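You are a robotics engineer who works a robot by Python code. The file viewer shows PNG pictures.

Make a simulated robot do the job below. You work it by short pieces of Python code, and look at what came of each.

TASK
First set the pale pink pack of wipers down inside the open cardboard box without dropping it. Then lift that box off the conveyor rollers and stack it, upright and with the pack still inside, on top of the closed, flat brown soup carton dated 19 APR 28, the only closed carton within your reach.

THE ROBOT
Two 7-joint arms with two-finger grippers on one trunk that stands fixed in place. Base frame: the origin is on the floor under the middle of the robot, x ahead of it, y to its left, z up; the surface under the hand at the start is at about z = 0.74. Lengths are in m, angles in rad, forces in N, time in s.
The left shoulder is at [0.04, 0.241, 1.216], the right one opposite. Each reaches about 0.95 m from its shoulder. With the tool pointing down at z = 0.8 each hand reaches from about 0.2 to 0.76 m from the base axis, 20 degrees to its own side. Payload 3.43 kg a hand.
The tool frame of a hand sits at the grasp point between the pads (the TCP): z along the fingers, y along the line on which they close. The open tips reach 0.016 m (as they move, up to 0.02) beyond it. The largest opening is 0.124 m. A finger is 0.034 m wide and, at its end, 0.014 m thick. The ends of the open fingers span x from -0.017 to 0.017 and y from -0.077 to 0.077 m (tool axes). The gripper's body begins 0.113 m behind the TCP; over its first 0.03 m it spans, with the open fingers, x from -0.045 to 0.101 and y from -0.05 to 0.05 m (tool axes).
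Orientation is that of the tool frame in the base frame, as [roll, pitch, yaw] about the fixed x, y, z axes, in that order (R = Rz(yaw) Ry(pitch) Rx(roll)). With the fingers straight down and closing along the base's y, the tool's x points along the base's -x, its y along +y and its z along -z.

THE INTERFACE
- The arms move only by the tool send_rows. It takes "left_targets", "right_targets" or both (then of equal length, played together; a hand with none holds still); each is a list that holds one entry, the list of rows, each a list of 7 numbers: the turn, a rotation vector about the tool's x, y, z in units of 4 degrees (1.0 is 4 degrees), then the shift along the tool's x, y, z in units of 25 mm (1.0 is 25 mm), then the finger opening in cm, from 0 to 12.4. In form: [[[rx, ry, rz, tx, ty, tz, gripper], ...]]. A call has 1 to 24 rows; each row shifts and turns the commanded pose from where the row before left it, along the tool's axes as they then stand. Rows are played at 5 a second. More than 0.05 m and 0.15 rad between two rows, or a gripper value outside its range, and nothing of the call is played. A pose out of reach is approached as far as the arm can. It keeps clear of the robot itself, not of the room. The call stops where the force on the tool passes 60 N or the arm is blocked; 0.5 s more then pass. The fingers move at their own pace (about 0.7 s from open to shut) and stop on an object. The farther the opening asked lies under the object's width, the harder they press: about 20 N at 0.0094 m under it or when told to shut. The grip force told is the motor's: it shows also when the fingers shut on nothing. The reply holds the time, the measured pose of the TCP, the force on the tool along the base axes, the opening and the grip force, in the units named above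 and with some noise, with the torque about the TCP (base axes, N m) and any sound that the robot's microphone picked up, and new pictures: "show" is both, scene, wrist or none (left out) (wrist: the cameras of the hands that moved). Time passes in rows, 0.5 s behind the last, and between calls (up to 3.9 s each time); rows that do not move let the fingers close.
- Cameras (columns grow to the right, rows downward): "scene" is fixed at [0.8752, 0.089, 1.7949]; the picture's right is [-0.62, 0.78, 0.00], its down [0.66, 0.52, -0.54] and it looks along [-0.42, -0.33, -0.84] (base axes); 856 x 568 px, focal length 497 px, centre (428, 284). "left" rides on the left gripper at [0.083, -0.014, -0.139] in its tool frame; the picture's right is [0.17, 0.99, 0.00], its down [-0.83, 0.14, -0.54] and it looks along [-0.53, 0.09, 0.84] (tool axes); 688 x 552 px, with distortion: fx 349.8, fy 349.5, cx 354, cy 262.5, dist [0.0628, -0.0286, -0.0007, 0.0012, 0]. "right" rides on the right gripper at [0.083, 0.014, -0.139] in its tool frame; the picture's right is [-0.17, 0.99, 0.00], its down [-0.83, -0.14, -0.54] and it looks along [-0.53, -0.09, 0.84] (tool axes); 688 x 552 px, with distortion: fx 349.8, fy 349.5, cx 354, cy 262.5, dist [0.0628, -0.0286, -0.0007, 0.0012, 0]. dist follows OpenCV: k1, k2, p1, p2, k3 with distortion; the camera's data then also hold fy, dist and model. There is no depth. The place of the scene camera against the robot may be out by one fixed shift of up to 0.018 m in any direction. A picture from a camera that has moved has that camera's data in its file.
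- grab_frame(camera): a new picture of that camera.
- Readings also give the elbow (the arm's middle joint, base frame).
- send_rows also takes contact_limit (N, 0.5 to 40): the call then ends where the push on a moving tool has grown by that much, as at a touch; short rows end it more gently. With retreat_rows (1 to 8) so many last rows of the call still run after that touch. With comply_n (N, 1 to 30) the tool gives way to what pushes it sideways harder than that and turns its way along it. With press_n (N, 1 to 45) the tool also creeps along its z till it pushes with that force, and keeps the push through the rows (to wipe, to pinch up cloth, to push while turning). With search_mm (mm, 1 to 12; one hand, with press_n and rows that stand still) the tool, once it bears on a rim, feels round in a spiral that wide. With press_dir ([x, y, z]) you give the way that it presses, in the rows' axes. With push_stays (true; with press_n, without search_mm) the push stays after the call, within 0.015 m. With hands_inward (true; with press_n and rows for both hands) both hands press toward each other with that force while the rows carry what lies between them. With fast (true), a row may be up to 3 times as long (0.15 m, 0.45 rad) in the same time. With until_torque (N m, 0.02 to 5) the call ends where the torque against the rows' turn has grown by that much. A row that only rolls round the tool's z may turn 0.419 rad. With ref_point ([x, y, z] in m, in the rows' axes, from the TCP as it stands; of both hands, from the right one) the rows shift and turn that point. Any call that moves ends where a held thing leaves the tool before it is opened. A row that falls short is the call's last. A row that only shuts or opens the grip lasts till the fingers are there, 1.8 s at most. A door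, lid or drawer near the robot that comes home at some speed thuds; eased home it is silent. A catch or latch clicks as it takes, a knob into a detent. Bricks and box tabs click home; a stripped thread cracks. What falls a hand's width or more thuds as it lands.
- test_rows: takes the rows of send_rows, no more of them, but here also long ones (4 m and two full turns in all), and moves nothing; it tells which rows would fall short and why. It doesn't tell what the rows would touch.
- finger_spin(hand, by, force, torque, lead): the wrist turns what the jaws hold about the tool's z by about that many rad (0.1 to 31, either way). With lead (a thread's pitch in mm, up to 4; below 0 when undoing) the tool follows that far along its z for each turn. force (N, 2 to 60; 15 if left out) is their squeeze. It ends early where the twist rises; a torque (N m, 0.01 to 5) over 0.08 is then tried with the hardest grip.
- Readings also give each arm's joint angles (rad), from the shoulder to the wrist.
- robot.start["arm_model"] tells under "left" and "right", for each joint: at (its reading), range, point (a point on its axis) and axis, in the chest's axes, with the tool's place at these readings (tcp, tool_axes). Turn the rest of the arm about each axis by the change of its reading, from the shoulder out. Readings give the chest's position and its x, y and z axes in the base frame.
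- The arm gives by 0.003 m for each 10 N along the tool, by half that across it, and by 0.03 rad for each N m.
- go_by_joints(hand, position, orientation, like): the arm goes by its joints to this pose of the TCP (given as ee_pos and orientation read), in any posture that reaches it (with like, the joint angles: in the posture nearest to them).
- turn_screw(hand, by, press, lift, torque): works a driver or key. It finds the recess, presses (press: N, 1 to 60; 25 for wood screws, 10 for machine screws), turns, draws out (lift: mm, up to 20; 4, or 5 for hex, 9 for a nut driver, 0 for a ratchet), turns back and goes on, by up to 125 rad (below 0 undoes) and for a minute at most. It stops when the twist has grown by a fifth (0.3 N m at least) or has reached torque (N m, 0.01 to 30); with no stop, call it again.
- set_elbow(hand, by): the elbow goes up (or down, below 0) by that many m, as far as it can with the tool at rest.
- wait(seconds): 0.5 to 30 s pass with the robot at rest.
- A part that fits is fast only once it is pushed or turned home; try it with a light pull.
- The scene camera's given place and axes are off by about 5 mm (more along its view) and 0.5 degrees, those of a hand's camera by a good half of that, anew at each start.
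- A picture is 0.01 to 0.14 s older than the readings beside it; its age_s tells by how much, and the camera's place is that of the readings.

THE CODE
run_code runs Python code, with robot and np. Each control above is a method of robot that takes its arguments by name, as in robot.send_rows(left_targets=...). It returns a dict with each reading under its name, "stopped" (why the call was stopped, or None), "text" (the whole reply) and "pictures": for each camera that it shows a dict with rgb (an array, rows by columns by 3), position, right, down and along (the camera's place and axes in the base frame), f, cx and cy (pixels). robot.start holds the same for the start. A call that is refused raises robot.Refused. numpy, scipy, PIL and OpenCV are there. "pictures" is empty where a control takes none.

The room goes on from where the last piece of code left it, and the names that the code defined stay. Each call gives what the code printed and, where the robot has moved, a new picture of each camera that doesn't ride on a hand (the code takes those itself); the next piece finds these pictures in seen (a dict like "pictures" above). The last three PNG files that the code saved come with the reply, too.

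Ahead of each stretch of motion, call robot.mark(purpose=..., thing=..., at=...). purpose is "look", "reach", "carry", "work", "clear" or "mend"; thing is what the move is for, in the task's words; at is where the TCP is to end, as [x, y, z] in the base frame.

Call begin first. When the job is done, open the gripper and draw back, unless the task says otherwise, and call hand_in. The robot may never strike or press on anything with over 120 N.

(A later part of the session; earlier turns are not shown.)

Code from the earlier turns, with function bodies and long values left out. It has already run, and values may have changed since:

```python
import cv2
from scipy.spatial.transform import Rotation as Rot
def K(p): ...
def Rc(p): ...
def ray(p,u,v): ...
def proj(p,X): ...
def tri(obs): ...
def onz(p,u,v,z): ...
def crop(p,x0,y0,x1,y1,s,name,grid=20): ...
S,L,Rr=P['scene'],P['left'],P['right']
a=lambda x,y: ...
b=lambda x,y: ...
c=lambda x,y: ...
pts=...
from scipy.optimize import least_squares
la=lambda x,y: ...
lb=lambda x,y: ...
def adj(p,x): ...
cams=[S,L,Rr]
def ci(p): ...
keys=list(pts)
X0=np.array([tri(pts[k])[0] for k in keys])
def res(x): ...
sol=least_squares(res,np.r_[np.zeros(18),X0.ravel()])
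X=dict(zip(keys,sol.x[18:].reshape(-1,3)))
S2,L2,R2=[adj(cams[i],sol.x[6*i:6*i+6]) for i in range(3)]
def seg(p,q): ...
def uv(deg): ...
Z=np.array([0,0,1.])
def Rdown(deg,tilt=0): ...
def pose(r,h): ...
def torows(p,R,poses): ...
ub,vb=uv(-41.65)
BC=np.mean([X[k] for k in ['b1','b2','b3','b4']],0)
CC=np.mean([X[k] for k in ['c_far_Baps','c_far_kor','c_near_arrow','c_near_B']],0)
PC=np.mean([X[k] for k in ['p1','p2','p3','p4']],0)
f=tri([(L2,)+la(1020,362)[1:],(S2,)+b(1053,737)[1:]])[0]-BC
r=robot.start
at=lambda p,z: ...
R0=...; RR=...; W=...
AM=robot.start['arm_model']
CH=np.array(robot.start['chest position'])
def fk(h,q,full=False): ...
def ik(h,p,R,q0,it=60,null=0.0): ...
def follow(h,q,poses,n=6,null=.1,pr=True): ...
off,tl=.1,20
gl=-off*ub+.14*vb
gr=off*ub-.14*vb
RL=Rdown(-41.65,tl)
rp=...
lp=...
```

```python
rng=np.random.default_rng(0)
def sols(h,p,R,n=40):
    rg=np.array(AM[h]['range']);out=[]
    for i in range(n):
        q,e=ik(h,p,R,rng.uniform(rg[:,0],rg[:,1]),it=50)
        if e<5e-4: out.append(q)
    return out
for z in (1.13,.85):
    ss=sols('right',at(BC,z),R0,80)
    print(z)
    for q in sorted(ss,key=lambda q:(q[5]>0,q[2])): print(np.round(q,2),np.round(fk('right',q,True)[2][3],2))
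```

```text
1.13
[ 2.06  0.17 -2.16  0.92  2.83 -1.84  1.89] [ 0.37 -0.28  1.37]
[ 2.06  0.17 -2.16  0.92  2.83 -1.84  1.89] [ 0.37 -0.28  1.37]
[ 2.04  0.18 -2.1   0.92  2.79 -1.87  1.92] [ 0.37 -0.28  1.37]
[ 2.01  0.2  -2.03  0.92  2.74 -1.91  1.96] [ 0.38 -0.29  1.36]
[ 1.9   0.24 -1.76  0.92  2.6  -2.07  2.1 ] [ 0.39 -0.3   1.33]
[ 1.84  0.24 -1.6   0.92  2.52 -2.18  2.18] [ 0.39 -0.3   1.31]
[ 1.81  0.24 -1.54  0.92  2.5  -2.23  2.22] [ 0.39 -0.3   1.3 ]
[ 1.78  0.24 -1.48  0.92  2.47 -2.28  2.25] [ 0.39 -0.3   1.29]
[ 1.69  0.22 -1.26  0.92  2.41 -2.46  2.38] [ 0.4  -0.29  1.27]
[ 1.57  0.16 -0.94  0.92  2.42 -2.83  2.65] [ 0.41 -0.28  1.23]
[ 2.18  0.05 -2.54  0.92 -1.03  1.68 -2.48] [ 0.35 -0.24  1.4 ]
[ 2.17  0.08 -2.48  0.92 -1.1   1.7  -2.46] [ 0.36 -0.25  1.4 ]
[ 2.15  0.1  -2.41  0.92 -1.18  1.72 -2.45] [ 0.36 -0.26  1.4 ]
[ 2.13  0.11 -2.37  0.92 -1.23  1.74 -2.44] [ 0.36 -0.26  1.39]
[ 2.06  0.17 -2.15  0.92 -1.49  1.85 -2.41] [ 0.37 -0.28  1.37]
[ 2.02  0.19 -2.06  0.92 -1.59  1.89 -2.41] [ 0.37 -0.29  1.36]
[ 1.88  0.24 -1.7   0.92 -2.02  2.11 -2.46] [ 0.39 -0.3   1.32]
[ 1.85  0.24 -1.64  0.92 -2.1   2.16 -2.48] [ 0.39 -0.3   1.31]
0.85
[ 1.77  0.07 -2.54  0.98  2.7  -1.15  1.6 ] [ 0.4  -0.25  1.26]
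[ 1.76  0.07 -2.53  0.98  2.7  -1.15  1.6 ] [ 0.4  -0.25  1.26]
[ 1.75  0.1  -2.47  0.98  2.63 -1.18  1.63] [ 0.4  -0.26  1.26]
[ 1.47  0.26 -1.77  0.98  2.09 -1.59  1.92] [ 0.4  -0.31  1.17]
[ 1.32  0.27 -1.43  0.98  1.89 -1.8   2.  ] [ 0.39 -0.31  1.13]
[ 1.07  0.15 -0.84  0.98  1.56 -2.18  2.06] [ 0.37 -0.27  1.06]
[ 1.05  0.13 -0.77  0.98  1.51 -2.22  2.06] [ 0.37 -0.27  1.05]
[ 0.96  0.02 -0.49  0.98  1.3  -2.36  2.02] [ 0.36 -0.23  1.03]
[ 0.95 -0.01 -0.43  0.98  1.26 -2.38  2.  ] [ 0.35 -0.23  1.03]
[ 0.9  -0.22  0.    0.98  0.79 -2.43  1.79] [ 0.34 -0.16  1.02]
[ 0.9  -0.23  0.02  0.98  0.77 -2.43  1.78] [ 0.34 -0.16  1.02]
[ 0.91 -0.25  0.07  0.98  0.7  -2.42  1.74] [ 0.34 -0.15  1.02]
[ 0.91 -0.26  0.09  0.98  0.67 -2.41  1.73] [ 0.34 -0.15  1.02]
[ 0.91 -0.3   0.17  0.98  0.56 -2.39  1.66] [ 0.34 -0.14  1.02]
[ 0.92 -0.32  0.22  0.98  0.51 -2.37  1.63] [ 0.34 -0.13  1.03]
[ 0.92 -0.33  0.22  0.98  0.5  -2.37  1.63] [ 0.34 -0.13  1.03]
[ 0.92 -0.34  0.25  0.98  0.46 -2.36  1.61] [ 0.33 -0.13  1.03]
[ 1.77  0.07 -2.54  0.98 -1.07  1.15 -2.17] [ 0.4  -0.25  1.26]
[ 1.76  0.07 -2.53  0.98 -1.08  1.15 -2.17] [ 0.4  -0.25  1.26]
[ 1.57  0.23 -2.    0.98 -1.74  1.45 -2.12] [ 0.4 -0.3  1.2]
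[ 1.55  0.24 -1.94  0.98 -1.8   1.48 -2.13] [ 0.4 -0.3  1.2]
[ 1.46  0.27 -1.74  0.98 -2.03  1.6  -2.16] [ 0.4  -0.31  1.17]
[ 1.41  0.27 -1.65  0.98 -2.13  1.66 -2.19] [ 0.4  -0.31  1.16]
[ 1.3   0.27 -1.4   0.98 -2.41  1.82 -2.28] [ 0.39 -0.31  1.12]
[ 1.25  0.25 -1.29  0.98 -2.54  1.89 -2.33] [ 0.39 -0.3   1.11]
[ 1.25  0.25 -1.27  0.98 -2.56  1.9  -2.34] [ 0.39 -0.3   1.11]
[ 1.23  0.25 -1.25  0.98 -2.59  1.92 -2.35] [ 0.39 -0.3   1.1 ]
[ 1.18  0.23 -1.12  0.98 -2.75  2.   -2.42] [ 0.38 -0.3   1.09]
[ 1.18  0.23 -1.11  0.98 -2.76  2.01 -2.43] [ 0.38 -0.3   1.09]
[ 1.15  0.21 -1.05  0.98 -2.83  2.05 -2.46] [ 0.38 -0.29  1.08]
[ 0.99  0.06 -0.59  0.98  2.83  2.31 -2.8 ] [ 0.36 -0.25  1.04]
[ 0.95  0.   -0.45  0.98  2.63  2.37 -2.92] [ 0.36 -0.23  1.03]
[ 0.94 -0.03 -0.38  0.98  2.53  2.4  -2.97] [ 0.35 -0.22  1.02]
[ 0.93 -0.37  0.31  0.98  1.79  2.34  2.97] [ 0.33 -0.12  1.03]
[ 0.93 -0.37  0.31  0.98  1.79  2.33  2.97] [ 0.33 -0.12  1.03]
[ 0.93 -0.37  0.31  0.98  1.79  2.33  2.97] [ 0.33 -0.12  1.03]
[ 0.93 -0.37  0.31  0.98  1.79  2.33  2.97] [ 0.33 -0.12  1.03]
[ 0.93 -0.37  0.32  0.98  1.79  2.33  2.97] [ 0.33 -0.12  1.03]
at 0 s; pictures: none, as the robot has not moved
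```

```python
W=np.array([.52,.20,1.12])
RLs=pose(r,'left')[1]
for t in (-20,-10,0,10,20,30):
  for du,dv in [(0,0),(0,-.03),(-.03,-.03)]:
    R1=Rdown(-42,t);B=BC+du*ub+dv*vb
    rp=[(at(PC,1.07),R1,12),(at(PC,.98),R1,12),(at(PC,1.06),R1,12),(at(PC*.6+B*.4,1.12),R1,12),(at(B,1.12),R1,12),(at(B,.85),R1,12),(at(B,1.04),R1,12)]
    lp=[(W,RLs,5)]*len(rp)
    tt=robot.test_rows(left_targets=[torows(*pose(r,'left'),lp)],right_targets=[torows(*pose(r,'right'),rp)])
    print(t,du,dv,tt['text'])
print(tt.keys())
```

```text
-20 0 0 right hand would fall short: row 6 (row 6: joint 7 at its end (1 is at the shoulder); short by 0.012 m and 0.0 rad; another posture of the arm reaches the last pose)
-20 0 -0.03 every row is in reach
-20 -0.03 -0.03 right hand would fall short: row 5, 6, 7 (row 5: the arm would meet the robot's body; short by 0.159 m and 0.0 rad; another posture of the arm reaches the last pose)
-10 0 0 right hand would fall short: row 5, 6, 7 (row 5: the arm would meet the robot's body; short by 0.252 m and 0.0 rad; another posture of the arm reaches the last pose)
-10 0 -0.03 right hand would fall short: row 5, 6, 7 (row 5: the arm would meet the robot's body; short by 0.221 m and 0.0 rad; another posture of the arm reaches the last pose)
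-10 -0.03 -0.03 right hand would fall short: row 5, 6, 7 (row 5: the arm would meet the robot's body; short by 0.245 m and 0.0 rad; another posture of the arm reaches the last pose)
0 0 0 right hand would fall short: row 5, 6, 7 (row 5: the arm would meet the robot's body; short by 0.307 m and 0.0 rad; another posture of the arm reaches the last pose)
0 0 -0.03 right hand would fall short: row 5, 6, 7 (row 5: the arm would meet the robot's body; short by 0.276 m and 0.0 rad; another posture of the arm reaches the last pose)
0 -0.03 -0.03 right hand would fall short: row 5, 6, 7 (row 5: the arm would meet the robot's body; short by 0.29 m and 0.0 rad; another posture of the arm reaches the last pose)
10 0 0 right hand would fall short: row 4, 5, 6, 7 (row 4: joint 2, 6 at its end (1 is at the shoulder); short by 0.098 m and 0.0 rad; another posture of the arm reaches the last pose)
10 0 -0.03 right hand would fall short: row 4, 5, 6, 7 (row 4: joint 2, 6 at its end (1 is at the shoulder); short by 0.086 m and 0.0 rad; another posture of the arm reaches the last pose)
10 -0.03 -0.03 right hand would fall short: row 4, 5, 6, 7 (row 4: joint 2, 6 at its end (1 is at the shoulder); short by 0.092 m and 0.0 rad; another posture of the arm reaches the last pose)
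20 0 0 right hand would fall short: row 4, 5, 6, 7 (row 4: the arm would meet the robot's body; short by 0.127 m and 0.0 rad; another posture of the arm reaches the last pose)
20 0 -0.03 right hand would fall short: row 4, 5, 6, 7 (row 4: the arm would meet the robot's body; short by 0.112 m and 0.0 rad; another posture of the arm reaches the last pose)
20 -0.03 -0.03 right hand would fall short: row 4, 5, 6, 7 (row 4: the arm would meet the robot's body; short by 0.116 m and 0.0 rad; no clear posture reaches the last pose from here; it does with the tool turned by [-0.175, 0.157, -0.087] rad about the base axes)
30 0 0 right hand would fall short: row 1, 2, 3, 4, 5, 6, 7 (row 1: joint 4 at its end (1 is at the shoulder); short by 0.007 m and 0.035 rad; another posture of the arm reaches the last pose)
30 0 -0.03 right hand would fall short: row 1, 2, 3, 4, 5, 6, 7 (row 1: joint 4 at its end (1 is at the shoulder); short by 0.007 m and 0.035 rad; no clear posture reaches the last pose from here; it does with the tool turned by [-0.175, 0.157, -0.122] rad about the base axes)
30 -0.03 -0.03 right hand would fall short: row 1, 2, 3, 4, 5, 6, 7 (row 1: joint 4 at its end (1 is at the shoulder); short by 0.007 m and 0.035 rad; no clear posture reaches the last pose from here; it does with the tool turned by [0.0, 0.244, -0.087] rad about the base axes)
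dict_keys(['stopped', 'text', 'right hand would fall short', 'pictures'])
at 0 s; pictures: scene
```

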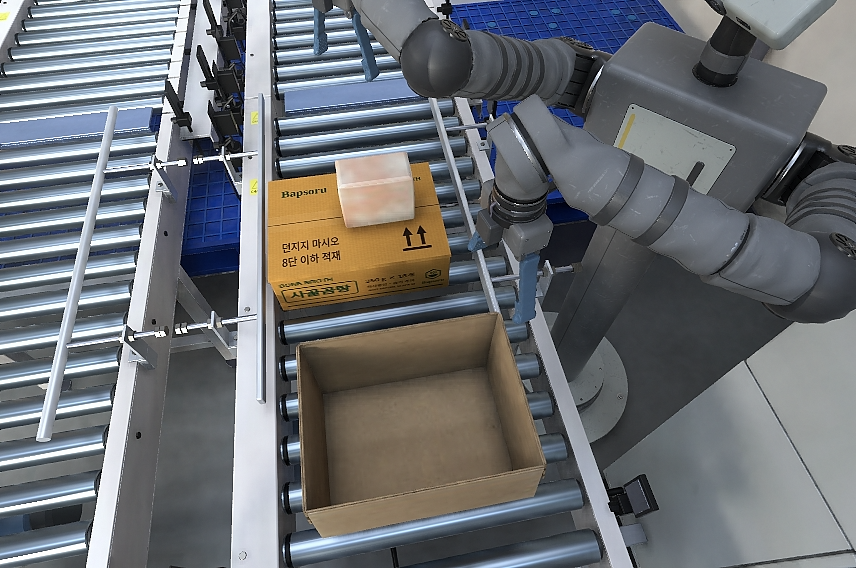

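```python
def Rw(xdeg,lean=0):
    # tool x horizontal heading xdeg, fingers down; lean>0: wrist leans toward tool +x side
    return Rdown(xdeg-180,lean)
A0=-41.65
def track(h,q,poses,n=5):
    p,R=fk(h,q);em=0;mm=9;rg=np.array(AM[h]['range']);qs=[]
    for P_,Q,*_ in poses:
        w=Rot.from_matrix(R.T@Q).as_rotvec()
        for s in np.linspace(0,1,n+1)[1:]:
            q,e=ik(h,p+(P_-p)*s,R@Rot.from_rotvec(w*s).as_matrix(),q,null=.1,it=25);em=max(em,e);qs.append(q)
        p,R=P_,Q
    qs=np.array(qs);return round(em,4),np.round(np.minimum(qs-rg[:,0],rg[:,1]-qs).min(0),2)
def boxpath(g,R): return [(at(BC+g,.955)-R[:,2]*.08,R,5),(at(BC+g,.955),R,5),(at(BC+g,1.12),R,1),(at((BC+CC)/2+g,1.12),R,1),(at(CC+g,1.12),R,1),(at(CC+g,1.085),R,1),(at(CC+g,1.16),R,5)]
for name,g,xd,sg in [('near wall cam+v',lambda o:-.184*ub+o*vb,A0+90,1),('near wall cam-v',lambda o:-.184*ub+o*vb,A0+270,-1),('+v wall',lambda o:.14*vb-(o+.05)*ub,A0+180,1)]:
  for o in (0.04,.07,.09):
    for ln in (30,40,50):
        R_=Rw(xd,sg*ln);lp=boxpath(g(o),R_)
        print(name,o,ln,*track('left',r['left_joint angles'],lp))
```

```text
near wall cam+v 0.04 30 0.1058 [0.82 0.03 0.79 1.01 0.03 0.63 1.78]
near wall cam+v 0.04 40 0.0434 [0.95 0.03 0.85 0.9  0.03 0.36 1.78]
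near wall cam+v 0.04 50 0.0469 [1.23 0.03 1.18 0.66 0.03 0.15 1.79]
near wall cam+v 0.07 30 0.0537 [0.89 0.03 0.81 0.97 0.03 0.51 1.79]
near wall cam+v 0.07 40 0.0264 [1.18 0.03 1.16 0.74 0.03 0.28 1.79]
near wall cam+v 0.07 50 0.0514 [1.23 0.03 1.26 0.28 0.03 0.03 1.8 ]
near wall cam+v 0.09 30 0.0069 [0.91 0.03 0.95 0.88 0.03 0.35 1.79]
near wall cam+v 0.09 40 0.03 [1.2  0.03 1.23 0.6  0.03 0.26 1.8 ]
near wall cam+v 0.09 50 0.0584 [1.23 0.07 1.26 0.03 0.03 0.03 1.81]
near wall cam-v 0.04 30 0.0436 [0.85 0.03 0.78 1.05 0.03 0.7  0.19]
near wall cam-v 0.04 40 0.0427 [0.97 0.03 0.84 0.9  0.03 0.34 0.14]
near wall cam-v 0.04 50 0.0452 [1.08 0.03 1.03 0.66 0.03 0.12 0.06]
near wall cam-v 0.07 30 0.0542 [0.88 0.03 0.83 0.97 0.03 0.51 0.03]
near wall cam-v 0.07 40 0.028 [1.07 0.03 0.99 0.74 0.03 0.13 0.08]
near wall cam-v 0.07 50 0.0571 [1.09 0.09 1.03 0.27 0.03 0.03 0.08]
near wall cam-v 0.09 30 0.007 [0.91 0.03 0.95 0.88 0.03 0.35 0.19]
near wall cam-v 0.09 40 0.0313 [1.07 0.07 0.99 0.6  0.03 0.23 0.18]
near wall cam-v 0.09 50 0.0582 [1.09 0.13 1.03 0.15 0.03 0.03 0.11]
+v wall 0.04 30 0.0894 [0.76 0.03 0.86 0.9  0.39 0.77 1.33]
+v wall 0.04 40 0.0557 [0.88 0.03 0.88 0.74 0.43 0.8  1.22]
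+v wall 0.04 50 0.0409 [0.87 0.03 0.87 0.62 0.48 0.83 1.05]
+v wall 0.07 30 0.0549 [0.8  0.03 0.9  0.79 0.38 0.78 1.27]
+v wall 0.07 40 0.029 [0.79 0.03 0.89 0.64 0.43 0.81 1.15]
+v wall 0.07 50 0.0165 [0.96 0.03 0.92 0.51 0.48 0.84 0.98]
+v wall 0.09 30 0.0362 [0.76 0.03 0.9  0.72 0.38 0.78 1.23]
+v wall 0.09 40 0.0166 [0.85 0.03 0.91 0.56 0.43 0.81 1.1 ]
+v wall 0.09 50 0.0027 [1.05 0.03 0.99 0.44 0.47 0.84 0.96]
at 0 s; pictures: none, as the robot has not moved
```

```python
for xd in (138,-42):
  R1=Rw(xd)
  for nm,q0 in [('q6+',[2.1,.9,-1.7,2.1,-1.9,2.0,-2.8 if xd==138 else 0]),('q6-',[2.1,.9,-1.5,2.1,2.4,-2.0,.8 if xd==138 else -2.3])]:
    q,e=ik('right',at(PC,1.13),R1,q0,null=.1)
    print(xd,nm,np.round(q,2),round(e,4),np.round(fk('right',q,True)[2][3],2))
    rp=[(at(PC,.98),R1),(at(PC,1.06),R1),(at(PC*.6+BC*.4,1.12),R1),(at(BC,1.12),R1),(at(BC,.85),R1),(at(BC,1.04),R1)]
    print('  pack',*track('right',q,rp))
    for nm2,g,R_ in [('-v wall',-.14*vb+.13*ub,Rw(xd)),('far, cam+v lean -v20',.184*ub-.08*vb,Rw(A0+90,-20)),('far, cam-v lean -v20',.184*ub-.08*vb,Rw(A0-90,20))]:
        print('  ',nm2,*track('right',q,rp+boxpath(g,R_)))
```

```text
138 q6+ [ 1.05  1.73 -0.62  2.06 -2.24  2.46 -2.94] 0.0 [ 0.02 -0.61  1.26]
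  pack 0.151 [0.03 0.03 1.28 0.34 0.87 0.76 0.24]
   -v wall 0.151 [0.03 0.03 1.28 0.34 0.87 0.76 0.03]
   far, cam+v lean -v20 0.151 [0.03 0.03 1.28 0.34 0.87 0.76 0.24]
   far, cam-v lean -v20 0.4546 [0.03 0.03 1.28 0.34 0.87 0.76 0.03]
138 q6- [ 1.15  1.71 -0.7   2.06  2.83 -2.5   2.15] 0.0002 [ 0.02 -0.61  1.25]
  pack 0.151 [0.03 0.03 1.28 0.34 0.19 0.66 0.88]
   -v wall 0.151 [0.03 0.03 1.28 0.34 0.19 0.66 0.88]
   far, cam+v lean -v20 0.151 [0.03 0.03 1.28 0.34 0.03 0.66 0.05]
   far, cam-v lean -v20 0.151 [0.03 0.03 1.28 0.34 0.04 0.66 0.88]
-42 q6+ [ 1.92  1.66 -1.41  2.06 -2.55  2.77 -0.02] 0.0 [ 0.04 -0.61  1.22]
  pack 0.151 [0.03 0.03 1.28 0.34 0.52 0.37 1.6 ]
   -v wall 0.151 [0.03 0.03 1.28 0.34 0.52 0.37 1.6 ]
   far, cam+v lean -v20 0.151 [0.03 0.03 1.28 0.34 0.52 0.37 0.87]
   far, cam-v lean -v20 0.151 [0.03 0.03 1.28 0.34 0.52 0.37 0.77]
-42 q6- [ 1.15  1.71 -0.7   2.06  2.83 -2.5  -1.  ] 0.0001 [ 0.02 -0.61  1.25]
  pack 0.151 [0.03 0.03 1.28 0.34 0.22 0.62 1.46]
   -v wall 0.151 [0.03 0.03 1.28 0.34 0.22 0.62 1.01]
   far, cam+v lean -v20 0.151 [0.03 0.03 0.83 0.34 0.03 0.03 0.03]
   far, cam-v lean -v20 0.151 [0.03 0.03 1.28 0.34 0.04 0.62 1.46]
at 0 s; pictures: none, as the robot has not moved
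```

```python
def rot(a_,t): return cv2.Rodrigues(np.array(a_,float)*t)[0]
def un(v): v=np.array(v,float);return v/np.linalg.norm(v)
def sp1(w,p,q):
    p=p-w*(w@p);q=q-w*(w@q);return np.arctan2(w@np.cross(p,q),p@q)
def sph(w1,w2,w3,R):
    p=w3;q=R@w3;d=w1@w2
    al=(d*(w2@p)-w1@q)/(d*d-1);be=(d*(w1@q)-w2@p)/(d*d-1);cr=np.cross(w1,w2)
    g2=(1-al*al-be*be-2*al*be*d)/(cr@cr)
    if g2<0:return []
    out=[]
    for s in (1,-1):
        z=al*w1+be*w2+s*np.sqrt(g2)*cr
        t2=sp1(w2,p,z);t1=sp1(w1,z,q);M=(rot(w1,t1)@rot(w2,t2)).T@R;x=un(np.cross(w3,w2));out.append([t1,t2,sp1(w3,x,M@x)])
    return out
wrap=lambda x:(x+np.pi)%(2*np.pi)-np.pi
def aik(h,p,R,psi,lim=True):
    # psi: 0 elbow up, + toward the outside of that arm
    m=AM[h];ax=[un(x) for x in m['axis']];pt=np.array(m['point']);S_,E,W0=pt[1],pt[3],pt[5]
    Wt=p-CH-.245*R[:,2];D=np.linalg.norm(Wt-S_);w=ax[3]
    u_=W0-E;v_=S_-E;up=u_-w*(w@u_);vp=v_-w*(w@v_);d2=D*D-(w@(u_-v_))**2
    cs=(up@up+vp@vp-d2)/(2*np.linalg.norm(up)*np.linalg.norm(vp))
    if abs(cs)>1:return []
    t0=sp1(w,u_,v_);q4=max(wrap(t0+s*np.arccos(cs)+m['at'][3]) for s in(1,-1));t4=q4-m['at'][3]
    W1=E+rot(w,t4)@u_
    a1=un(W1-S_);b1=un((E-S_)-a1*(a1@(E-S_)))
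    a2=un(Wt-S_);upv=un(Z-a2*a2[2]);side=np.cross(upv,a2)*(1 if h=='left' else -1);b2=np.cos(psi)*upv+np.sin(psi)*side
    Rs=np.array([a2,b2,np.cross(a2,b2)]).T@np.array([a1,b1,np.cross(a1,b1)])
    T0=Rot.from_matrix(np.array(m['tool_axes']).T).as_matrix()
    Rwr=(Rs@rot(w,t4)).T@R@T0.T;rg=np.array(m['range']);out=[]
    for s in sph(*ax[:3],Rs):
        for ww in sph(*ax[4:],Rwr):
            q=wrap(np.r_[s,t4,ww]+m['at'])
            if not lim or ((q>rg[:,0]+.02)&(q<rg[:,1]-.02)).all(): out.append(q)
    return out
PS=np.arange(-120,181,5)
def band(h,p,R):
    s=''
    for d in PS:
        qs=aik(h,p,R,np.radians(d));pl=any(q[5]>0 for q in qs);mi=any(q[5]<0 for q in qs)
        s+='B' if pl and mi else '+' if pl else '-' if mi else '.'
    return s
def psi_of(h,q):
    ps=fk(h,q,True)[2];a2=un(ps[5]-ps[1]);upv=un(Z-a2*a2[2]);side=np.cross(upv,a2)*(1 if h=='left' else -1);e=ps[3]-ps[1];return np.degrees(np.arctan2(e@side,e@upv))
hdr=''.join('|' if d%60==0 else ' ' for d in PS)
print(psi_of('right',r['right_joint angles']),psi_of('left',r['left_joint angles']))
print(hdr,'(-120..180)');print(band('right',*pose(r,'right')),'start')
for xd in (138,-42):
    R1=Rw(xd);print(xd)
    for P_ in [at(PC,1.15),at(PC,1.07),at(PC,.98),at(PC*.75+BC*.25,1.1),at(PC*.5+BC*.5,1.12),at(PC*.25+BC*.75,1.12),at(BC,1.12),at(BC,1.0),at(BC,.85)]:
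        print(band('right',P_,R1),P_)
```

```text
-80.918932224485 85.49056873162068
|           |           |           |           |           | (-120..180)
....BBBBBBBBBBBBBBBBBBB...........+++BBBB++++................ start
138
...BBBBBBBBBBBBBBBBBBBB..........BBBBBBBBBBB+................ [ 0.3146 -0.507   1.15  ]
..BBBBBBBBBBBBBBBBBBBBBB+......BBBBBBBBBBBBBBB-.............. [ 0.3146 -0.507   1.07  ]
.BBBBBBBBBBBBBBBBBBBBBBB+.+BBBBBBBBBBBBBBBBBBBB-............. [ 0.3146 -0.507   0.98  ]
...............BBBBBB..........BBBBBBBBBBBBBBB+.............. [ 0.4016 -0.4094  1.1   ]
.................................BBBBBBBBBBBBB+.............. [ 0.4885 -0.3118  1.12  ]
................................+BBBBBBBBBBBBBB.............. [ 0.5755 -0.2142  1.12  ]
...............................++++BBBBBBBBBBBB---........... [ 0.6624 -0.1166  1.12  ]
...............................+BBBBBBBBBBBBBBBB-----........ [ 0.6624 -0.1166  1.    ]
...............................BBBBBBBBBBBBBBBBBB-----BBB---- [ 0.6624 -0.1166  0.85  ]
-42
...+BBBBBBBBBBBBBBBB+++..........BBBBBBBBBBB++............... [ 0.3146 -0.507   1.15  ]
..+BBBBBBBBBBBBBBBBBBB+++......BBBBBBBBBBBBBBBB.............. [ 0.3146 -0.507   1.07  ]
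.+BBBBBBBBBBBBBBBBBBBBB++++BBBBBBBBBBBBBBBBBBBBB............. [ 0.3146 -0.507   0.98  ]
...............++++++..........BBBBBBBBBBBBBBB+.............. [ 0.4016 -0.4094  1.1   ]
.................................BBBBBBBBBBBBB+.............. [ 0.4885 -0.3118  1.12  ]
................................+BBBBBBBBBBBBBB.............. [ 0.5755 -0.2142  1.12  ]
...............................++++BBBBBBBBBBBB---........... [ 0.6624 -0.1166  1.12  ]
...............................+BBBBBBBBBBBBBBBB----B........ [ 0.6624 -0.1166  1.    ]
...............................BBBBBBBBBBBBBBBBBB-----BBBBBBB [ 0.6624 -0.1166  0.85  ]
at 0 s; pictures: none, as the robot has not moved
```

```python
def show(h,poses,psis):
    for ps_ in psis:
        print('psi',ps_)
        for P_,R_,*_ in poses:
            qs=[q for q in aik(h,P_,R_,np.radians(ps_),lim=False) if abs(q[1])<np.pi/2]
            print('  ',np.round(P_,2),*[np.round(q,2) for q in sorted(qs,key=lambda q:q[5])])
R1=Rw(138)
rp=[(P_,R1) for P_ in [at(PC,1.15),at(PC,1.07),at(PC,.98),at(PC*.75+BC*.25,1.1),at(PC*.5+BC*.5,1.12),at(BC,1.12),at(BC,.85)]]
show('right',rp+boxpath(-.14*vb+.13*ub,R1),[55,75,90])
```

```text
psi 55
   [ 0.31 -0.51  1.15] [-2.82  0.79  2.76  2.03  2.73 -1.56  1.27] [-2.82  0.79  2.76  2.03 -1.33  1.56 -2.79]
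   [ 0.31 -0.51  1.07] [-2.85  0.89  2.66  2.13  2.49 -1.37  1.3 ] [-2.85  0.89  2.66  2.13 -1.43  1.37 -2.62]
   [ 0.31 -0.51  0.98] [-2.93  1.04  2.56  2.17  2.2  -1.21  1.37] [-2.93  1.04  2.56  2.17 -1.61  1.21 -2.44]
   [ 0.4  -0.41  1.1 ] [ 3.    0.89 -3.05  2.04  2.58 -1.45  1.6 ] [ 3.    0.89 -3.05  2.04 -1.39  1.45 -2.38]
   [ 0.49 -0.31  1.12] [ 2.58  0.76 -2.56  1.82  2.65 -1.54  1.81] [ 2.58  0.76 -2.56  1.82 -1.39  1.54 -2.24]
   [ 0.66 -0.12  1.12] [ 2.04  0.18 -2.13  0.93  2.79 -1.83  1.9 ] [ 2.04  0.18 -2.13  0.93 -1.5   1.83 -2.39]
   [ 0.66 -0.12  0.85] [ 1.66  0.18 -2.22  0.98  2.4  -1.32  1.77] [ 1.66  0.18 -2.22  0.98 -1.48  1.32 -2.11]
   [ 0.67 -0.31  1.03] [ 2.    0.51 -2.29  1.07  2.64 -1.61  1.57] [ 2.    0.51 -2.29  1.07 -1.47  1.61 -2.53]
   [ 0.67 -0.31  0.96] [ 1.88  0.52 -2.28  1.09  2.51 -1.46  1.54] [ 1.88  0.52 -2.28  1.09 -1.47  1.46 -2.45]
   [ 0.67 -0.31  1.12] [ 2.11  0.46 -2.29  0.97  2.79 -1.81  1.61] [ 2.11  0.46 -2.29  0.97 -1.49  1.81 -2.67]
   [ 0.52 -0.52  1.12] [ 2.62  0.88 -2.83  1.42  2.71 -1.66  1.31] [ 2.62  0.88 -2.83  1.42 -1.43  1.66 -2.84]
   [ 0.37 -0.73  1.12] [ 3.08  1.03  2.82  1.22  2.74 -1.72  0.79] [ 3.08  1.03  2.82  1.22 -1.46  1.72  2.88]
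   [ 0.37 -0.73  1.08] [ 3.08  1.07  2.79  1.26  2.67 -1.64  0.78] [ 3.08  1.07  2.79  1.26 -1.45  1.64  2.94]
   [ 0.37 -0.73  1.16] [ 3.06  0.99  2.86  1.16  2.82 -1.83  0.81] [ 3.06  0.99  2.86  1.16 -1.47  1.83  2.8 ]
psi 75
   [ 0.31 -0.51  1.15] [-2.66  1.05  2.83  2.03  2.69 -1.9   1.6 ] [-2.66  1.05  2.83  2.03 -1.67  1.9  -2.76]
   [ 0.31 -0.51  1.07] [-2.58  1.15  2.62  2.13  2.45 -1.74  1.58] [-2.58  1.15  2.62  2.13 -1.76  1.74 -2.63]
   [ 0.31 -0.51  0.98] [-2.46  1.27  2.32  2.17  2.18 -1.6   1.59] [-2.46  1.27  2.32  2.17 -1.92  1.6  -2.51]
   [ 0.4  -0.41  1.1 ] [ 2.86  1.16 -2.72  2.04  2.54 -1.81  1.9 ] [ 2.86  1.16 -2.72  2.04 -1.74  1.81 -2.38]
   [ 0.49 -0.31  1.12] [ 2.3   0.94 -2.11  1.82  2.58 -1.88  2.1 ] [ 2.3   0.94 -2.11  1.82 -1.76  1.88 -2.24]
   [ 0.66 -0.12  1.12] [ 1.9   0.24 -1.79  0.93  2.59 -2.03  2.08] [ 1.9   0.24 -1.79  0.93 -1.91  2.03 -2.42]
   [ 0.66 -0.12  0.85] [ 1.52  0.25 -1.87  0.98  2.15 -1.52  1.9 ] [ 1.52  0.25 -1.87  0.98 -1.88  1.52 -2.13]
   [ 0.67 -0.31  1.03] [ 1.83  0.59 -1.9   1.07  2.43 -1.84  1.75] [ 1.83  0.59 -1.9   1.07 -1.88  1.84 -2.55]
   [ 0.67 -0.31  0.96] [ 1.7   0.6  -1.89  1.09  2.29 -1.69  1.7 ] [ 1.7   0.6  -1.89  1.09 -1.88  1.69 -2.47]
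   [ 0.67 -0.31  1.12] [ 1.95  0.54 -1.91  0.97  2.59 -2.03  1.8 ] [ 1.95  0.54 -1.91  0.97 -1.91  2.03 -2.7 ]
   [ 0.52 -0.52  1.12] [ 2.42  1.07 -2.4   1.42  2.57 -1.94  1.55] [ 2.42  1.07 -2.4   1.42 -1.83  1.94 -2.86]
   [ 0.37 -0.73  1.12] [-3.11  1.22  3.03  1.22  2.58 -1.98  1.02] [-3.11  1.22  3.03  1.22 -1.86  1.98  2.86]
   [ 0.37 -0.73  1.08] [-3.07  1.26  2.96  1.26  2.51 -1.9   1.  ] [-3.07  1.26  2.96  1.26 -1.86  1.9   2.92]
   [ 0.37 -0.73  1.16] [ 3.12  1.17  3.11  1.16  2.66 -2.07  1.04] [ 3.12  1.17  3.11  1.16 -1.88  2.07  2.78]
psi 90
   [ 0.31 -0.51  1.15] [-2.5   1.26  2.84  2.03  2.75 -2.21  1.87] [-2.5   1.26  2.84  2.03 -1.96  2.21 -2.84]
   [ 0.31 -0.51  1.07] [-2.18  1.33  2.38  2.13  2.5  -2.07  1.81] [-2.18  1.33  2.38  2.13 -2.04  2.07 -2.72]
   [ 0.31 -0.51  0.98] [-1.64  1.36  1.66  2.17  2.22 -1.93  1.75] [-1.64  1.36  1.66  2.17 -2.17  1.93 -2.64]
   [ 0.4  -0.41  1.1 ] [ 2.42  1.33 -2.15  2.04  2.58 -2.12  2.14] [ 2.42  1.33 -2.15  2.04 -2.02  2.12 -2.46]
   [ 0.49 -0.31  1.12] [ 1.96  1.   -1.66  1.82  2.6  -2.18  2.33] [ 1.96  1.   -1.66  1.82 -2.07  2.18 -2.34]
   [ 0.66 -0.12  1.12] [ 1.79  0.25 -1.52  0.93  2.47 -2.22  2.22] [ 1.79  0.25 -1.52  0.93 -2.25  2.22 -2.5 ]
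   [ 0.66 -0.12  0.85] [ 1.4   0.27 -1.61  0.98  1.99 -1.69  1.97] [ 1.4   0.27 -1.61  0.98 -2.18  1.69 -2.2 ]
   [ 0.67 -0.31  1.03] [ 1.68  0.61 -1.58  1.07  2.31 -2.04  1.87] [ 1.68  0.61 -1.58  1.07 -2.2   2.04 -2.63]
   [ 0.67 -0.31  0.96] [ 1.55  0.62 -1.57  1.09  2.16 -1.88  1.8 ] [ 1.55  0.62 -1.57  1.09 -2.19  1.88 -2.54]
   [ 0.67 -0.31  1.12] [ 1.82  0.56 -1.6   0.97  2.47 -2.22  1.94] [ 1.82  0.56 -1.6   0.97 -2.24  2.22 -2.78]
   [ 0.52 -0.52  1.12] [ 2.11  1.16 -1.91  1.42  2.53 -2.2   1.75] [ 2.11  1.16 -1.91  1.42 -2.17  2.2  -2.95]
   [ 0.37 -0.73  1.12] [-3.11  1.36 -3.04  1.22  2.5  -2.21  1.19] [-3.11  1.36 -3.04  1.22 -2.2   2.21  2.76]
   [ 0.37 -0.73  1.08] [-3.01  1.41  3.12  1.26  2.43 -2.13  1.16] [-3.01  1.41  3.12  1.26 -2.19  2.13  2.83]
   [ 0.37 -0.73  1.16] [ 3.08  1.31 -2.91  1.16  2.6  -2.3   1.22] [ 3.08  1.31 -2.91  1.16 -2.23  2.3   2.68]
at 0 s; pictures: none, as the robot has not moved
```

```python
PS=np.arange(0,181,5);print(''.join('|' if d%60==0 else ' ' for d in PS))
for name,g,xd,sg,os_,lns in [('near wall cam+v',lambda o:-.184*ub+o*vb,A0+90,1,(.07,.09,.10),(25,30,35,40)),('+v wall',lambda o:.14*vb-o*ub,A0+180,1,(.13,.15),(40,50,60))]:
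  for o in os_:
    for ln in lns:
        R_=Rw(xd,sg*ln);lp=boxpath(g(o),R_)
        print(*[band('left',*lp[i][:2]) for i in (1,2,5)],name,o,ln)
show('left',boxpath(-.184*ub+.09*vb,Rw(A0+90,33)),[80,100])
```

```text
|           |           |           |
.......++++++BBBBBBBBBBBBBBB--....... .......B+++++++++++BBBBBBB........... ..................................... near wall cam+v 0.07 25
.......+++++++BBBBBBBBBBBBBB--....... .......BB++++++++++++BBBB++.......... ..................................... near wall cam+v 0.07 30
........++++++++BBBBBBBBBBBBB-....... .......BBBB++++++++++++++++.......... ..................................... near wall cam+v 0.07 35
........B+++++++++BBBBBBBBBBB-....... .......BBBBB+++++++++++++++.......... ............+BBBBBBBB................ near wall cam+v 0.07 40
.......++++++BBBBBBBBBBBBBB---....... .......B+++++++++++BBBBBB+........... ..................................... near wall cam+v 0.09 25
........+++++++BBBBBBBBBBBBB--....... .......BB+++++++++++++++++........... ..................................... near wall cam+v 0.09 30
........+++++++++BBBBBBBBBBB--....... .......BBBB+++++++++++++++........... ............+BBBBBBBBB............... near wall cam+v 0.09 35
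........BB+++++++++BBBBBBBBBB-....... .......BBBBBB+++++++++++++........... ..........+++BBBBBBBBBBB............. near wall cam+v 0.09 40
........+++++BBBBBBBBBBBBBB---....... .......B++++++++++++BBBBB+........... ..................................... near wall cam+v 0.1 25
........+++++++BBBBBBBBBBBBB--....... .......BBB++++++++++++++++........... .............BBBBBBB................. near wall cam+v 0.1 30
........+++++++++BBBBBBBBBBB--....... .......BBBB+++++++++++++++........... ..........+++BBBBBBBBBB.............. near wall cam+v 0.1 35
........BB+++++++++BBBBBBBBBB-....... .......BBBBBB+++++++++++++........... .........+++++BBBBBBBBBBB............ near wall cam+v 0.1 40
.........BBBBBBBBB------BBBBB-------B ........---------------BBBBB------BBB ..................................... +v wall 0.13 40
.........-BBBBBBBBBBB----BBBBB------- .........BBBBBBBBBB------BBBBB------B ..................................... +v wall 0.13 50
.........BBB---BBBBBBB----BBBBBBB---- .........-BBBBBBBBBBBB----BBBBB------ ................------............... +v wall 0.13 60
.........BBBBBBBBBB-----BBBBB-------B ........---------------BBBBBB----BBBB ..................................... +v wall 0.15 40
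.........--BBBBBBBBBB----BBBBB------- .........BBBBBBBBBB------BBBBB------B ..............BBB--.................. +v wall 0.15 50
..........BB----BBBBBB----BBBBBBB---- ..........BBBBBBBBBBBB----BBBBB------ ...............-------B.............. +v wall 0.15 60
psi 80
   [0.61 0.11 1.02] [ 1.66  0.34 -1.75  0.84  2.97 -2.03 -1.13] [ 1.66  0.34 -1.75  0.84 -1.52  2.03  0.66]
   [0.58 0.07 0.96] [ 1.58  0.37 -1.77  1.03  2.81 -1.78 -1.17] [ 1.58  0.37 -1.77  1.03 -1.44  1.78  0.86]
   [0.58 0.07 1.12] [ 1.82  0.35 -1.74  0.98  3.09 -2.08 -0.92] [ 1.82  0.35 -1.74  0.98 -1.47  2.08  0.8 ]
   [ 0.43 -0.14  1.12] [ 1.83  0.16 -1.63  1.43  2.8  -1.56 -0.63] [ 1.83  0.16 -1.63  1.43 -1.27  1.56  1.59]
   [ 0.28 -0.35  1.12] [ 1.84 -0.37 -1.52  1.24  2.59 -1.39 -0.36] [ 1.84 -0.37 -1.52  1.24 -1.33  1.39  2.  ]
   [ 0.28 -0.35  1.08] [ 1.79 -0.36 -1.57  1.27  2.54 -1.32 -0.39] [ 1.79 -0.36 -1.57  1.27 -1.34  1.32  2.01]
   [ 0.28 -0.35  1.16] [ 1.9  -0.38 -1.46  1.19  2.66 -1.47 -0.33] [ 1.9  -0.38 -1.46  1.19 -1.33  1.47  1.97]
psi 100
   [0.61 0.11 1.02] [ 1.52  0.34 -1.38  0.84  2.78 -2.22 -0.93] [ 1.52  0.34 -1.38  0.84 -1.94  2.22  0.63]
   [0.58 0.07 0.96] [ 1.4   0.37 -1.39  1.03  2.61 -2.   -0.98] [ 1.4   0.37 -1.39  1.03 -1.85  2.    0.84]
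   [0.58 0.07 1.12] [ 1.65  0.35 -1.37  0.98  2.94 -2.3  -0.68] [ 1.65  0.35 -1.37  0.98 -1.88  2.3   0.78]
   [ 0.43 -0.14  1.12] [ 1.62  0.14 -1.32  1.43  2.63 -1.82 -0.38] [ 1.62  0.14 -1.32  1.43 -1.66  1.82  1.62]
   [ 0.28 -0.35  1.12] [ 1.63 -0.4  -1.3   1.24  2.38 -1.63 -0.16] [ 1.63 -0.4  -1.3   1.24 -1.74  1.63  2.01]
   [ 0.28 -0.35  1.08] [ 1.58 -0.39 -1.35  1.27  2.32 -1.57 -0.2 ] [ 1.58 -0.39 -1.35  1.27 -1.75  1.57  2.02]
   [ 0.28 -0.35  1.16] [ 1.7  -0.42 -1.24  1.19  2.44 -1.69 -0.13] [ 1.7  -0.42 -1.24  1.19 -1.73  1.69  1.98]
at 0 s; pictures: none, as the robot has not moved
```

```python
PS=np.arange(-180,1,5);print(''.join('|' if d%60==0 else ' ' for d in PS))
def bandR(p,R):
    s=''
    for d in PS:
        qs=[q for q in aik('right',p,R,np.radians(d)) if q[5]>0];s+=str(int(max(0,q[6]))) if qs else '.'
    return s
for ln in (20,25,30):
  print('pick',ln,bandR(at(PC,.98),Rw(138,-ln)))
  for dy in (0,-20,-40,-60):
    for du,dv in [(0,0),(0,-.02),(.02,-.02)]:
        R1=Rw(138+dy,-ln);B=BC+du*ub+dv*vb
        print(*[bandR(P_,R1) for P_ in (at(PC*.4+B*.6,1.12),at(B,1.11),at(B,.97),at(B,.85))],ln,dy,du,dv)
print()
for nm,g,R_ in [(f'-v wall {l}',-.14*vb+.12*ub,Rw(138.35,-l)) for l in (0,10,20)]+[(f'far {l}',.184*ub-.075*vb,Rw(A0+90,-l)) for l in (15,25,35)]:
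    lp=boxpath(g,R_);print(*[bandR(*lp[i][:2]) for i in (1,2,3,5)],nm)
```

```text
|           |           |           |
pick 20 ..............00000000000000000000000
..........................0000....... ................000000000000......... ........0000000000000000............. ..................................... 20 0 0 0
..........................0000....... ..................00000000000........ .........................0........... ..00000000000000000000............... 20 0 0 -0.02
.........................00000....... .................000000000000........ .........00000000000000000........... ..................................... 20 0 0.02 -0.02
..........................0000....... ...........................00........ ..........0...............000........ 00000..................000000........ 20 -20 0 0
..........................0000....... ............................0........ ...........................00........ 00........................000........ 20 -20 0 -0.02
..........................0000....... .................0000.......0........ ...........00..............00........ 000.....................00000........ 20 -20 0.02 -0.02
..................................... ...........................00........ ............................0........ 0000000000.................00........ 20 -40 0 0
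..............................0...... ............................0........ ............................0........ 000000000...................0........ 20 -40 0 -0.02
..............................0...... ..........................000........ ...........................00........ 00000000000...............000........ 20 -40 0.02 -0.02
............................00....... ..................................... ..................................... 00000000............................. 20 -60 0 0
............................000...... ..................................... ..................................... 00000000............................. 20 -60 0 -0.02
...........................0000...... ............................0........ ..................................... 000000000...................0........ 20 -60 0.02 -0.02
pick 25 ...............0000000000000000000000
.........................00000....... ..................................... ..................................... ..................................... 25 0 0 0
.........................00000....... .....................00000000........ .............00000000000000.......... ..................................... 25 0 0 -0.02
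........................000000....... ..................................... ..................................... ..................................... 25 0 0.02 -0.02
.........................00000....... ..................000.......0........ ...........000.............00........ 000000................0000000........ 25 -20 0 0
.........................000000...... ..................................... ..................................... 00.........................00........ 25 -20 0 -0.02
........................0000000...... ..................0000............... ............0000000.........0........ 0000....................00000........ 25 -20 0.02 -0.02
..........................0.......... ..........................000........ ...........................00........ 00000000000...............000........ 25 -40 0 0
..........................0.......... ...........................00........ ...........................00........ 00000000000...............000........ 25 -40 0 -0.02
.........................00.......... .........................0000........ ..........................000........ 0000000000000...........00000........ 25 -40 0.02 -0.02
...........................0000...... ..................................... 00................................... 000000000............................ 25 -60 0 0
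...........................0000...... ..................................... ..................................... 000000000...................0........ 25 -60 0 -0.02
...........................0000...... ............................0........ 0...........................0........ 0000000000.................00........ 25 -60 0.02 -0.02
pick 30 ...............000000000000000000000.
.......................0000000....... ..................................... ..................................... ..................................... 30 0 0 0
.......................0000000....... ..................................... 000000000000000000000000000.......... ..................................... 30 0 0 -0.02
......................00000000....... ..................................... ..................................... ..................................... 30 0 0.02 -0.02
.......................00000000...... ...................000............... ............00000...........0........ 00000000000........00000000000....... 30 -20 0 0
.......................00000000...... ....................0000............. ...............00...0................ 000.........................0........ 30 -20 0 -0.02
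......................000000000...... ...................0000.............. ............0000000.................. 00000000..............00000000....... 30 -20 0.02 -0.02
.........................000......... .........................0000........ 0.........................000........ 0000000000000...........00000........ 30 -40 0 0
........................0000......... ..........................000........ ..........................000........ 0000000000...............0000........ 30 -40 0 -0.02
.......................00000......... ........................00000........ ........................00000........ 00000000000000000000000000000........ 30 -40 0.02 -0.02
............................000...... ............................0........ 000.................................. .00000000...................0........ 30 -60 0 0
.............................000..... ............................0........ 0...........................0........ 000000000...................0........ 30 -60 0 -0.02
.............................000..... ...........................00........ 00.........................00........ .000000000................000........ 30 -60 0.02 -0.02

.......000000...........0000......... ............0000.....000000000....... ..............00000000000000000000... ............0000000000000000000000000 -v wall 0
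.........000000000000000000000....... ...............000000000000000....... ................000000000000000000... ..............00000000000000000000000 -v wall 10
........0000000000000000000000....... ..................................... ...................00000000000000.... ................000000000000000000000 -v wall 20
000000000000000000000000000000....... 000000000000000000000000000000....... ................000000000000000000... ..............00.......00000000000000 far 15
000000000000000000000000000000....... 000000000000000000000000000000....... ...................000000000000000... .................00......000000000000 far 25
..0000000000000000000000000000....... 0000000000000000000000000000000...... .....................00000000000000.. ...................00.......000000000 far 35
at 0 s; pictures: none, as the robot has not moved
```

```python
rfar=(np.array([.25,-.8,1.15]),pose(r,'right')[1])
for cam,xd,sg in [('cam+v',A0+90,1),('cam-v',A0+270,-1)]:
 for o,ln in [(.09,35),(.085,38),(.08,40),(.07,43),(.06,47)]:
    R_=Rw(xd,sg*ln);g=-.184*ub+o*vb
    m=lambda s,z:(at(BC*(1-s)+CC*s+g,z),R_,3)
    lp=[m(0,1.02),m(0,.958),m(0,.99),m(.1,1.05),m(.3,1.11),m(.6,1.115),m(.95,1.115),m(1,1.10),m(1,1.088),(at(CC+g,1.088)-R_[:,2]*.09,R_,3)]
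    tt=robot.test_rows(left_targets=[torows(*pose(r,'left'),lp)],right_targets=[torows(*pose(r,'right'),[rfar+(5,)]*len(lp))])
    print(cam,o,ln,tt['text'])
```

```text
cam+v 0.09 35 every row is in reach
cam+v 0.085 38 every row is in reach
cam+v 0.08 40 every row is in reach
cam+v 0.07 43 every row is in reach
cam+v 0.06 47 every row is in reach
cam-v 0.09 35 every row is in reach
cam-v 0.085 38 every row is in reach
cam-v 0.08 40 every row is in reach
cam-v 0.07 43 every row is in reach
cam-v 0.06 47 every row is in reach
at 0 s; pictures: scene
```

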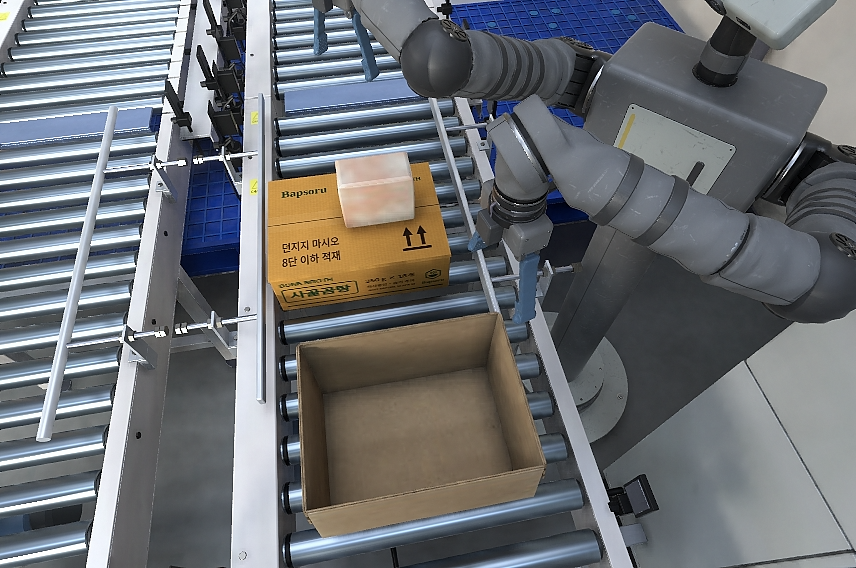

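```python
import itertools
def grid(x,y,z,n=(3,3,8)): return np.array(list(itertools.product(np.linspace(*x,n[0]),np.linspace(*y,n[1]),np.linspace(*z,n[2]))))
HAND=np.r_[grid((-.02,.02),(-.075,.075),(-.113,.02)),grid((-.045,.101),(-.055,.055),(-.18,-.113),(10,3,8)),grid((-.05,.05),(-.05,.05),(-.28,-.18))]
def clear(p,R):
    Q=HAND@R.T+p-BC;d=np.minimum(.18-np.abs(Q@ub),.135-np.abs(Q@vb));h=np.maximum(Q[:,2],0)
    return np.where(d>0,np.hypot(d,h),np.where(h>0,np.hypot(d,h),d)).min()
PS=np.arange(-90,-29,5);out=[]
for ln in (15,20,25,30):
  for dy in (0,-20,-40,-60,-90):
    for du in (0,.03,.06,.09):
      for dv in (0,-.02,-.04,-.06):
        R1=Rw(138+dy,-ln);B=BC+du*ub+dv*vb
        cl=clear(at(B,.84),R1);pu,pv=uv(-42+dy)
        cp=min(.18-abs(du)-abs(pu@ub)*.08-abs(pv@ub)*.042,.135-abs(dv)-abs(pu@vb)*.08-abs(pv@vb)*.042)
        if min(cl,cp)<.018: continue
        bs=[bandR(P_,R1) for P_ in (at(B,1.11),at(B,.97),at(B,.84))]
        out.append((min(s.count('0')+s.count('1') for s in bs),round(cl,3),round(cp,3),ln,dy,du,dv,bs))
for o in sorted(out,key=lambda o:(-o[0],-min(o[1],o[2])))[:30]: print(*o)
```

```text
11 0.02 0.032 15 -40 0.06 0 ['00000000000..', '00000000000..', '00000000000..']
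7 0.02 0.053 25 0 0 -0.04 ['...00000000..', '...00000000..', '0000000......']
4 0.047 0.06 15 -20 0.03 0 ['.......0000..', '.....000000..', '00000000000..']
4 0.027 0.051 20 -40 0.03 0 ['.....000000..', '.......0000..', '...00000000..']
3 0.032 0.06 20 -20 0.03 0 ['........000..', '......00000..', '000000000000.']
3 0.03 0.044 15 -60 0.06 0 ['.....000000..', '........000..', '.....000000..']
3 0.021 0.03 15 -20 0.06 -0.02 ['........000..', '......00000..', '000000000000.']
2 0.045 0.068 20 -20 0 0 ['.........00..', '........000..', '.....000000..']
2 0.042 0.068 25 -20 0 0 ['000.......0..', '.........00..', '...00000000..']
2 0.037 0.051 15 -40 0.03 0 ['.......0000..', '.........00..', '.......0000..']
2 0.028 0.048 15 -20 0.03 -0.02 ['.........00..', '........000..', '...00000000..']
2 0.025 0.048 20 -20 0.03 -0.02 ['00........0..', '.........00..', '....0000000..']
2 0.02 0.053 15 0 0.03 -0.04 ['00000000000..', '.......00....', '0000.........']
2 0.02 0.053 20 0 0 -0.04 ['......00000..', '........00...', '.....00......']
2 0.02 0.053 20 0 0.03 -0.04 ['00000000000..', '000000000....', '00...........']
1 0.048 0.068 15 -20 0 0 ['........000..', '..........0..', '.........00..']
1 0.04 0.073 20 0 0 -0.02 ['00000000000..', '.......0.....', '00...........']
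1 0.032 0.045 15 -60 0.03 0 ['.........00..', '..........0..', '..........0..']
1 0.028 0.048 15 -20 0 -0.02 ['.........00..', '..........0..', '..........0..']
1 0.027 0.051 20 -40 0 0 ['.........00..', '..........0..', '.........00..']
1 0.027 0.068 30 -20 0 0 ['.000.........', '..........0..', '000000000000.']
1 0.025 0.048 20 -20 0 -0.02 ['..........0..', '.........00..', '.......0000..']
1 0.019 0.048 30 -20 0 -0.02 ['..0000.......', '..0..........', '.........00..']
0 0.06 0.093 15 0 0 0 ['....0000.....', '.............', '.............']
0 0.06 0.093 20 0 0 0 ['0000000000...', '000000.......', '.............']
0 0.057 0.07 15 0 0.03 0 ['.............', '00...........', '.............']
0 0.052 0.093 25 0 0 0 ['.............', '.............', '.............']
0 0.043 0.055 15 -90 0 0 ['.............', '.............', '.............']
0 0.043 0.055 15 -90 0.03 0 ['.............', '.............', '.............']
0 0.043 0.055 15 -90 0.06 0 ['..........0..', '.............', '..........0..']
at 0 s; pictures: none, as the robot has not moved
```

```python
gl=-.184*ub+.075*vb;gr=.184*ub-.075*vb
RL=Rw(A0+270,-42);RR=Rw(A0+90,-20)
Lpre=at(BC+gl+.03*vb,1.05)
for ln,dy,du,dv in [(15,-20,.04,0),(15,-20,.05,0),(15,-25,.05,0),(17,-25,.045,0),(15,-25,.05,-.01),(12,-20,.06,-.01),(10,-20,.07,-.01),(10,-15,.06,-.02),(15,-15,.04,-.01),(8,-15,.07,-.02)]:
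    Rp=Rw(138,-ln);R1=Rw(138+dy,-ln);B=BC+du*ub+dv*vb
    pu,pv=uv(-42+dy)
    cp=min(.18-abs(du)-abs(pu@ub)*.08-abs(pv@ub)*.042,.135-abs(dv)-abs(pu@vb)*.08-abs(pv@vb)*.042)
    print(ln,dy,du,dv,round(clear(at(B,.845),R1),3),round(cp,3),[bandR(P_,R1) for P_ in (at(B,1.11),at(B,.97),at(B,.845))])
    rp=[(at(PC,1.08),Rp,12),(at(PC,.972),Rp,12),(at(PC,1.03),Rp,12),(at(PC*.6+B*.4,1.11),Rp,12),(at(B,1.11),R1,12),(at(B,.84),R1,12),(at(B,1.0),R1,12),(at(BC+gr,1.04),RR,5)]
    lp=[(Lpre,RL,5)]*len(rp)
    for s,z in [(0,.957),(0,.99),(.1,1.05),(.3,1.11),(.6,1.115),(.95,1.115),(1,1.10),(1,1.085),(1,1.17)]:
        rp.append((at(BC*(1-s)+CC*s+gr,z),RR,3));lp.append((at(BC*(1-s)+CC*s+gl+(z>1.16)*.04*vb,z),RL,3))
    tt=robot.test_rows(left_targets=[torows(*pose(r,'left'),lp)],right_targets=[torows(*pose(r,'right'),rp)])
    print('   ',tt['text'])
```

```text
15 -20 0.04 0 0.04 0.05 ['......00000..', '....0000000..', '000000000000.']
    right hand would fall short: row 6, 7, 8, 9, 10, 11, 12, 13 (row 6: joint 7 at its end (1 is at the shoulder); short by 0.154 m and 0.0 rad; another posture of the arm reaches the last pose)
15 -20 0.05 0 0.031 0.04 ['.............', '...00000000..', '.............']
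    right hand would fall short: row 5, 6, 7, 8, 9, 10, 11, 12, 13 (row 5: joint 7 at its end (1 is at the shoulder); short by 0.008 m and 0.017 rad; another posture of the arm reaches the last pose)
15 -25 0.05 0 0.03 0.04 ['.0000000000..', '00000000000..', '000000000000.']
    right hand would fall short: row 5, 6, 7, 8, 9, 10, 11, 12, 13 (row 5: joint 7 at its end (1 is at the shoulder); short by 0.007 m and 0.017 rad; another posture of the arm reaches the last pose)
17 -25 0.045 0 0.029 0.045 ['...00000000..', '.0000000000..', '000000000000.']
    right hand would fall short: row 6, 7, 8, 9, 10, 11, 12, 13 (row 6: joint 6, 7 at its end (1 is at the shoulder); short by 0.215 m and 0.0 rad; another posture of the arm reaches the last pose)
15 -25 0.05 -0.01 0.03 0.04 ['.....000000..', '...00000000..', '000000000000.']
    right hand would fall short: row 6, 7, 8, 9, 10, 11, 12, 13 (row 6: joint 7 at its end (1 is at the shoulder); short by 0.161 m and 0.0 rad; another posture of the arm reaches the last pose)
12 -20 0.06 -0.01 0.029 0.03 ['.....000000..', '...00000000..', '000000000000.']
    right hand would fall short: row 5, 6, 7, 8, 9, 10, 11, 12, 13 (row 5: joint 7 at its end (1 is at the shoulder); short by 0.005 m and 0.0 rad; another posture of the arm reaches the last pose)
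10 -20 0.07 -0.01 0.025 0.02 ['.............', '..000000000..', '000000000000.']
    right hand would fall short: row 5, 6, 7, 8, 9, 10, 11, 12, 13 (row 5: joint 7 at its end (1 is at the shoulder); short by 0.008 m and 0.017 rad; another posture of the arm reaches the last pose)
10 -15 0.06 -0.02 0.032 0.032 ['..........0..', '.......0000..', '00000000000..']
    right hand would fall short: row 6, 7, 8, 9, 10, 11, 12, 13 (row 6: joint 7 at its end (1 is at the shoulder); short by 0.099 m and 0.0 rad; another posture of the arm reaches the last pose)
15 -15 0.04 -0.01 0.04 0.052 ['.............', '........000..', '000000000000.']
    right hand would fall short: row 6, 7, 8, 9, 10, 11, 12, 13 (row 6: joint 7 at its end (1 is at the shoulder); short by 0.093 m and 0.0 rad; another posture of the arm reaches the last pose)
8 -15 0.07 -0.02 0.032 0.022 ['.........00..', '......00000..', '000000000000.']
    right hand would fall short: row 6, 7, 8, 9, 10, 11, 12, 13 (row 6: joint 7 at its end (1 is at the shoulder); short by 0.122 m and 0.0 rad; another posture of the arm reaches the last pose)
at 0 s; pictures: scene
```

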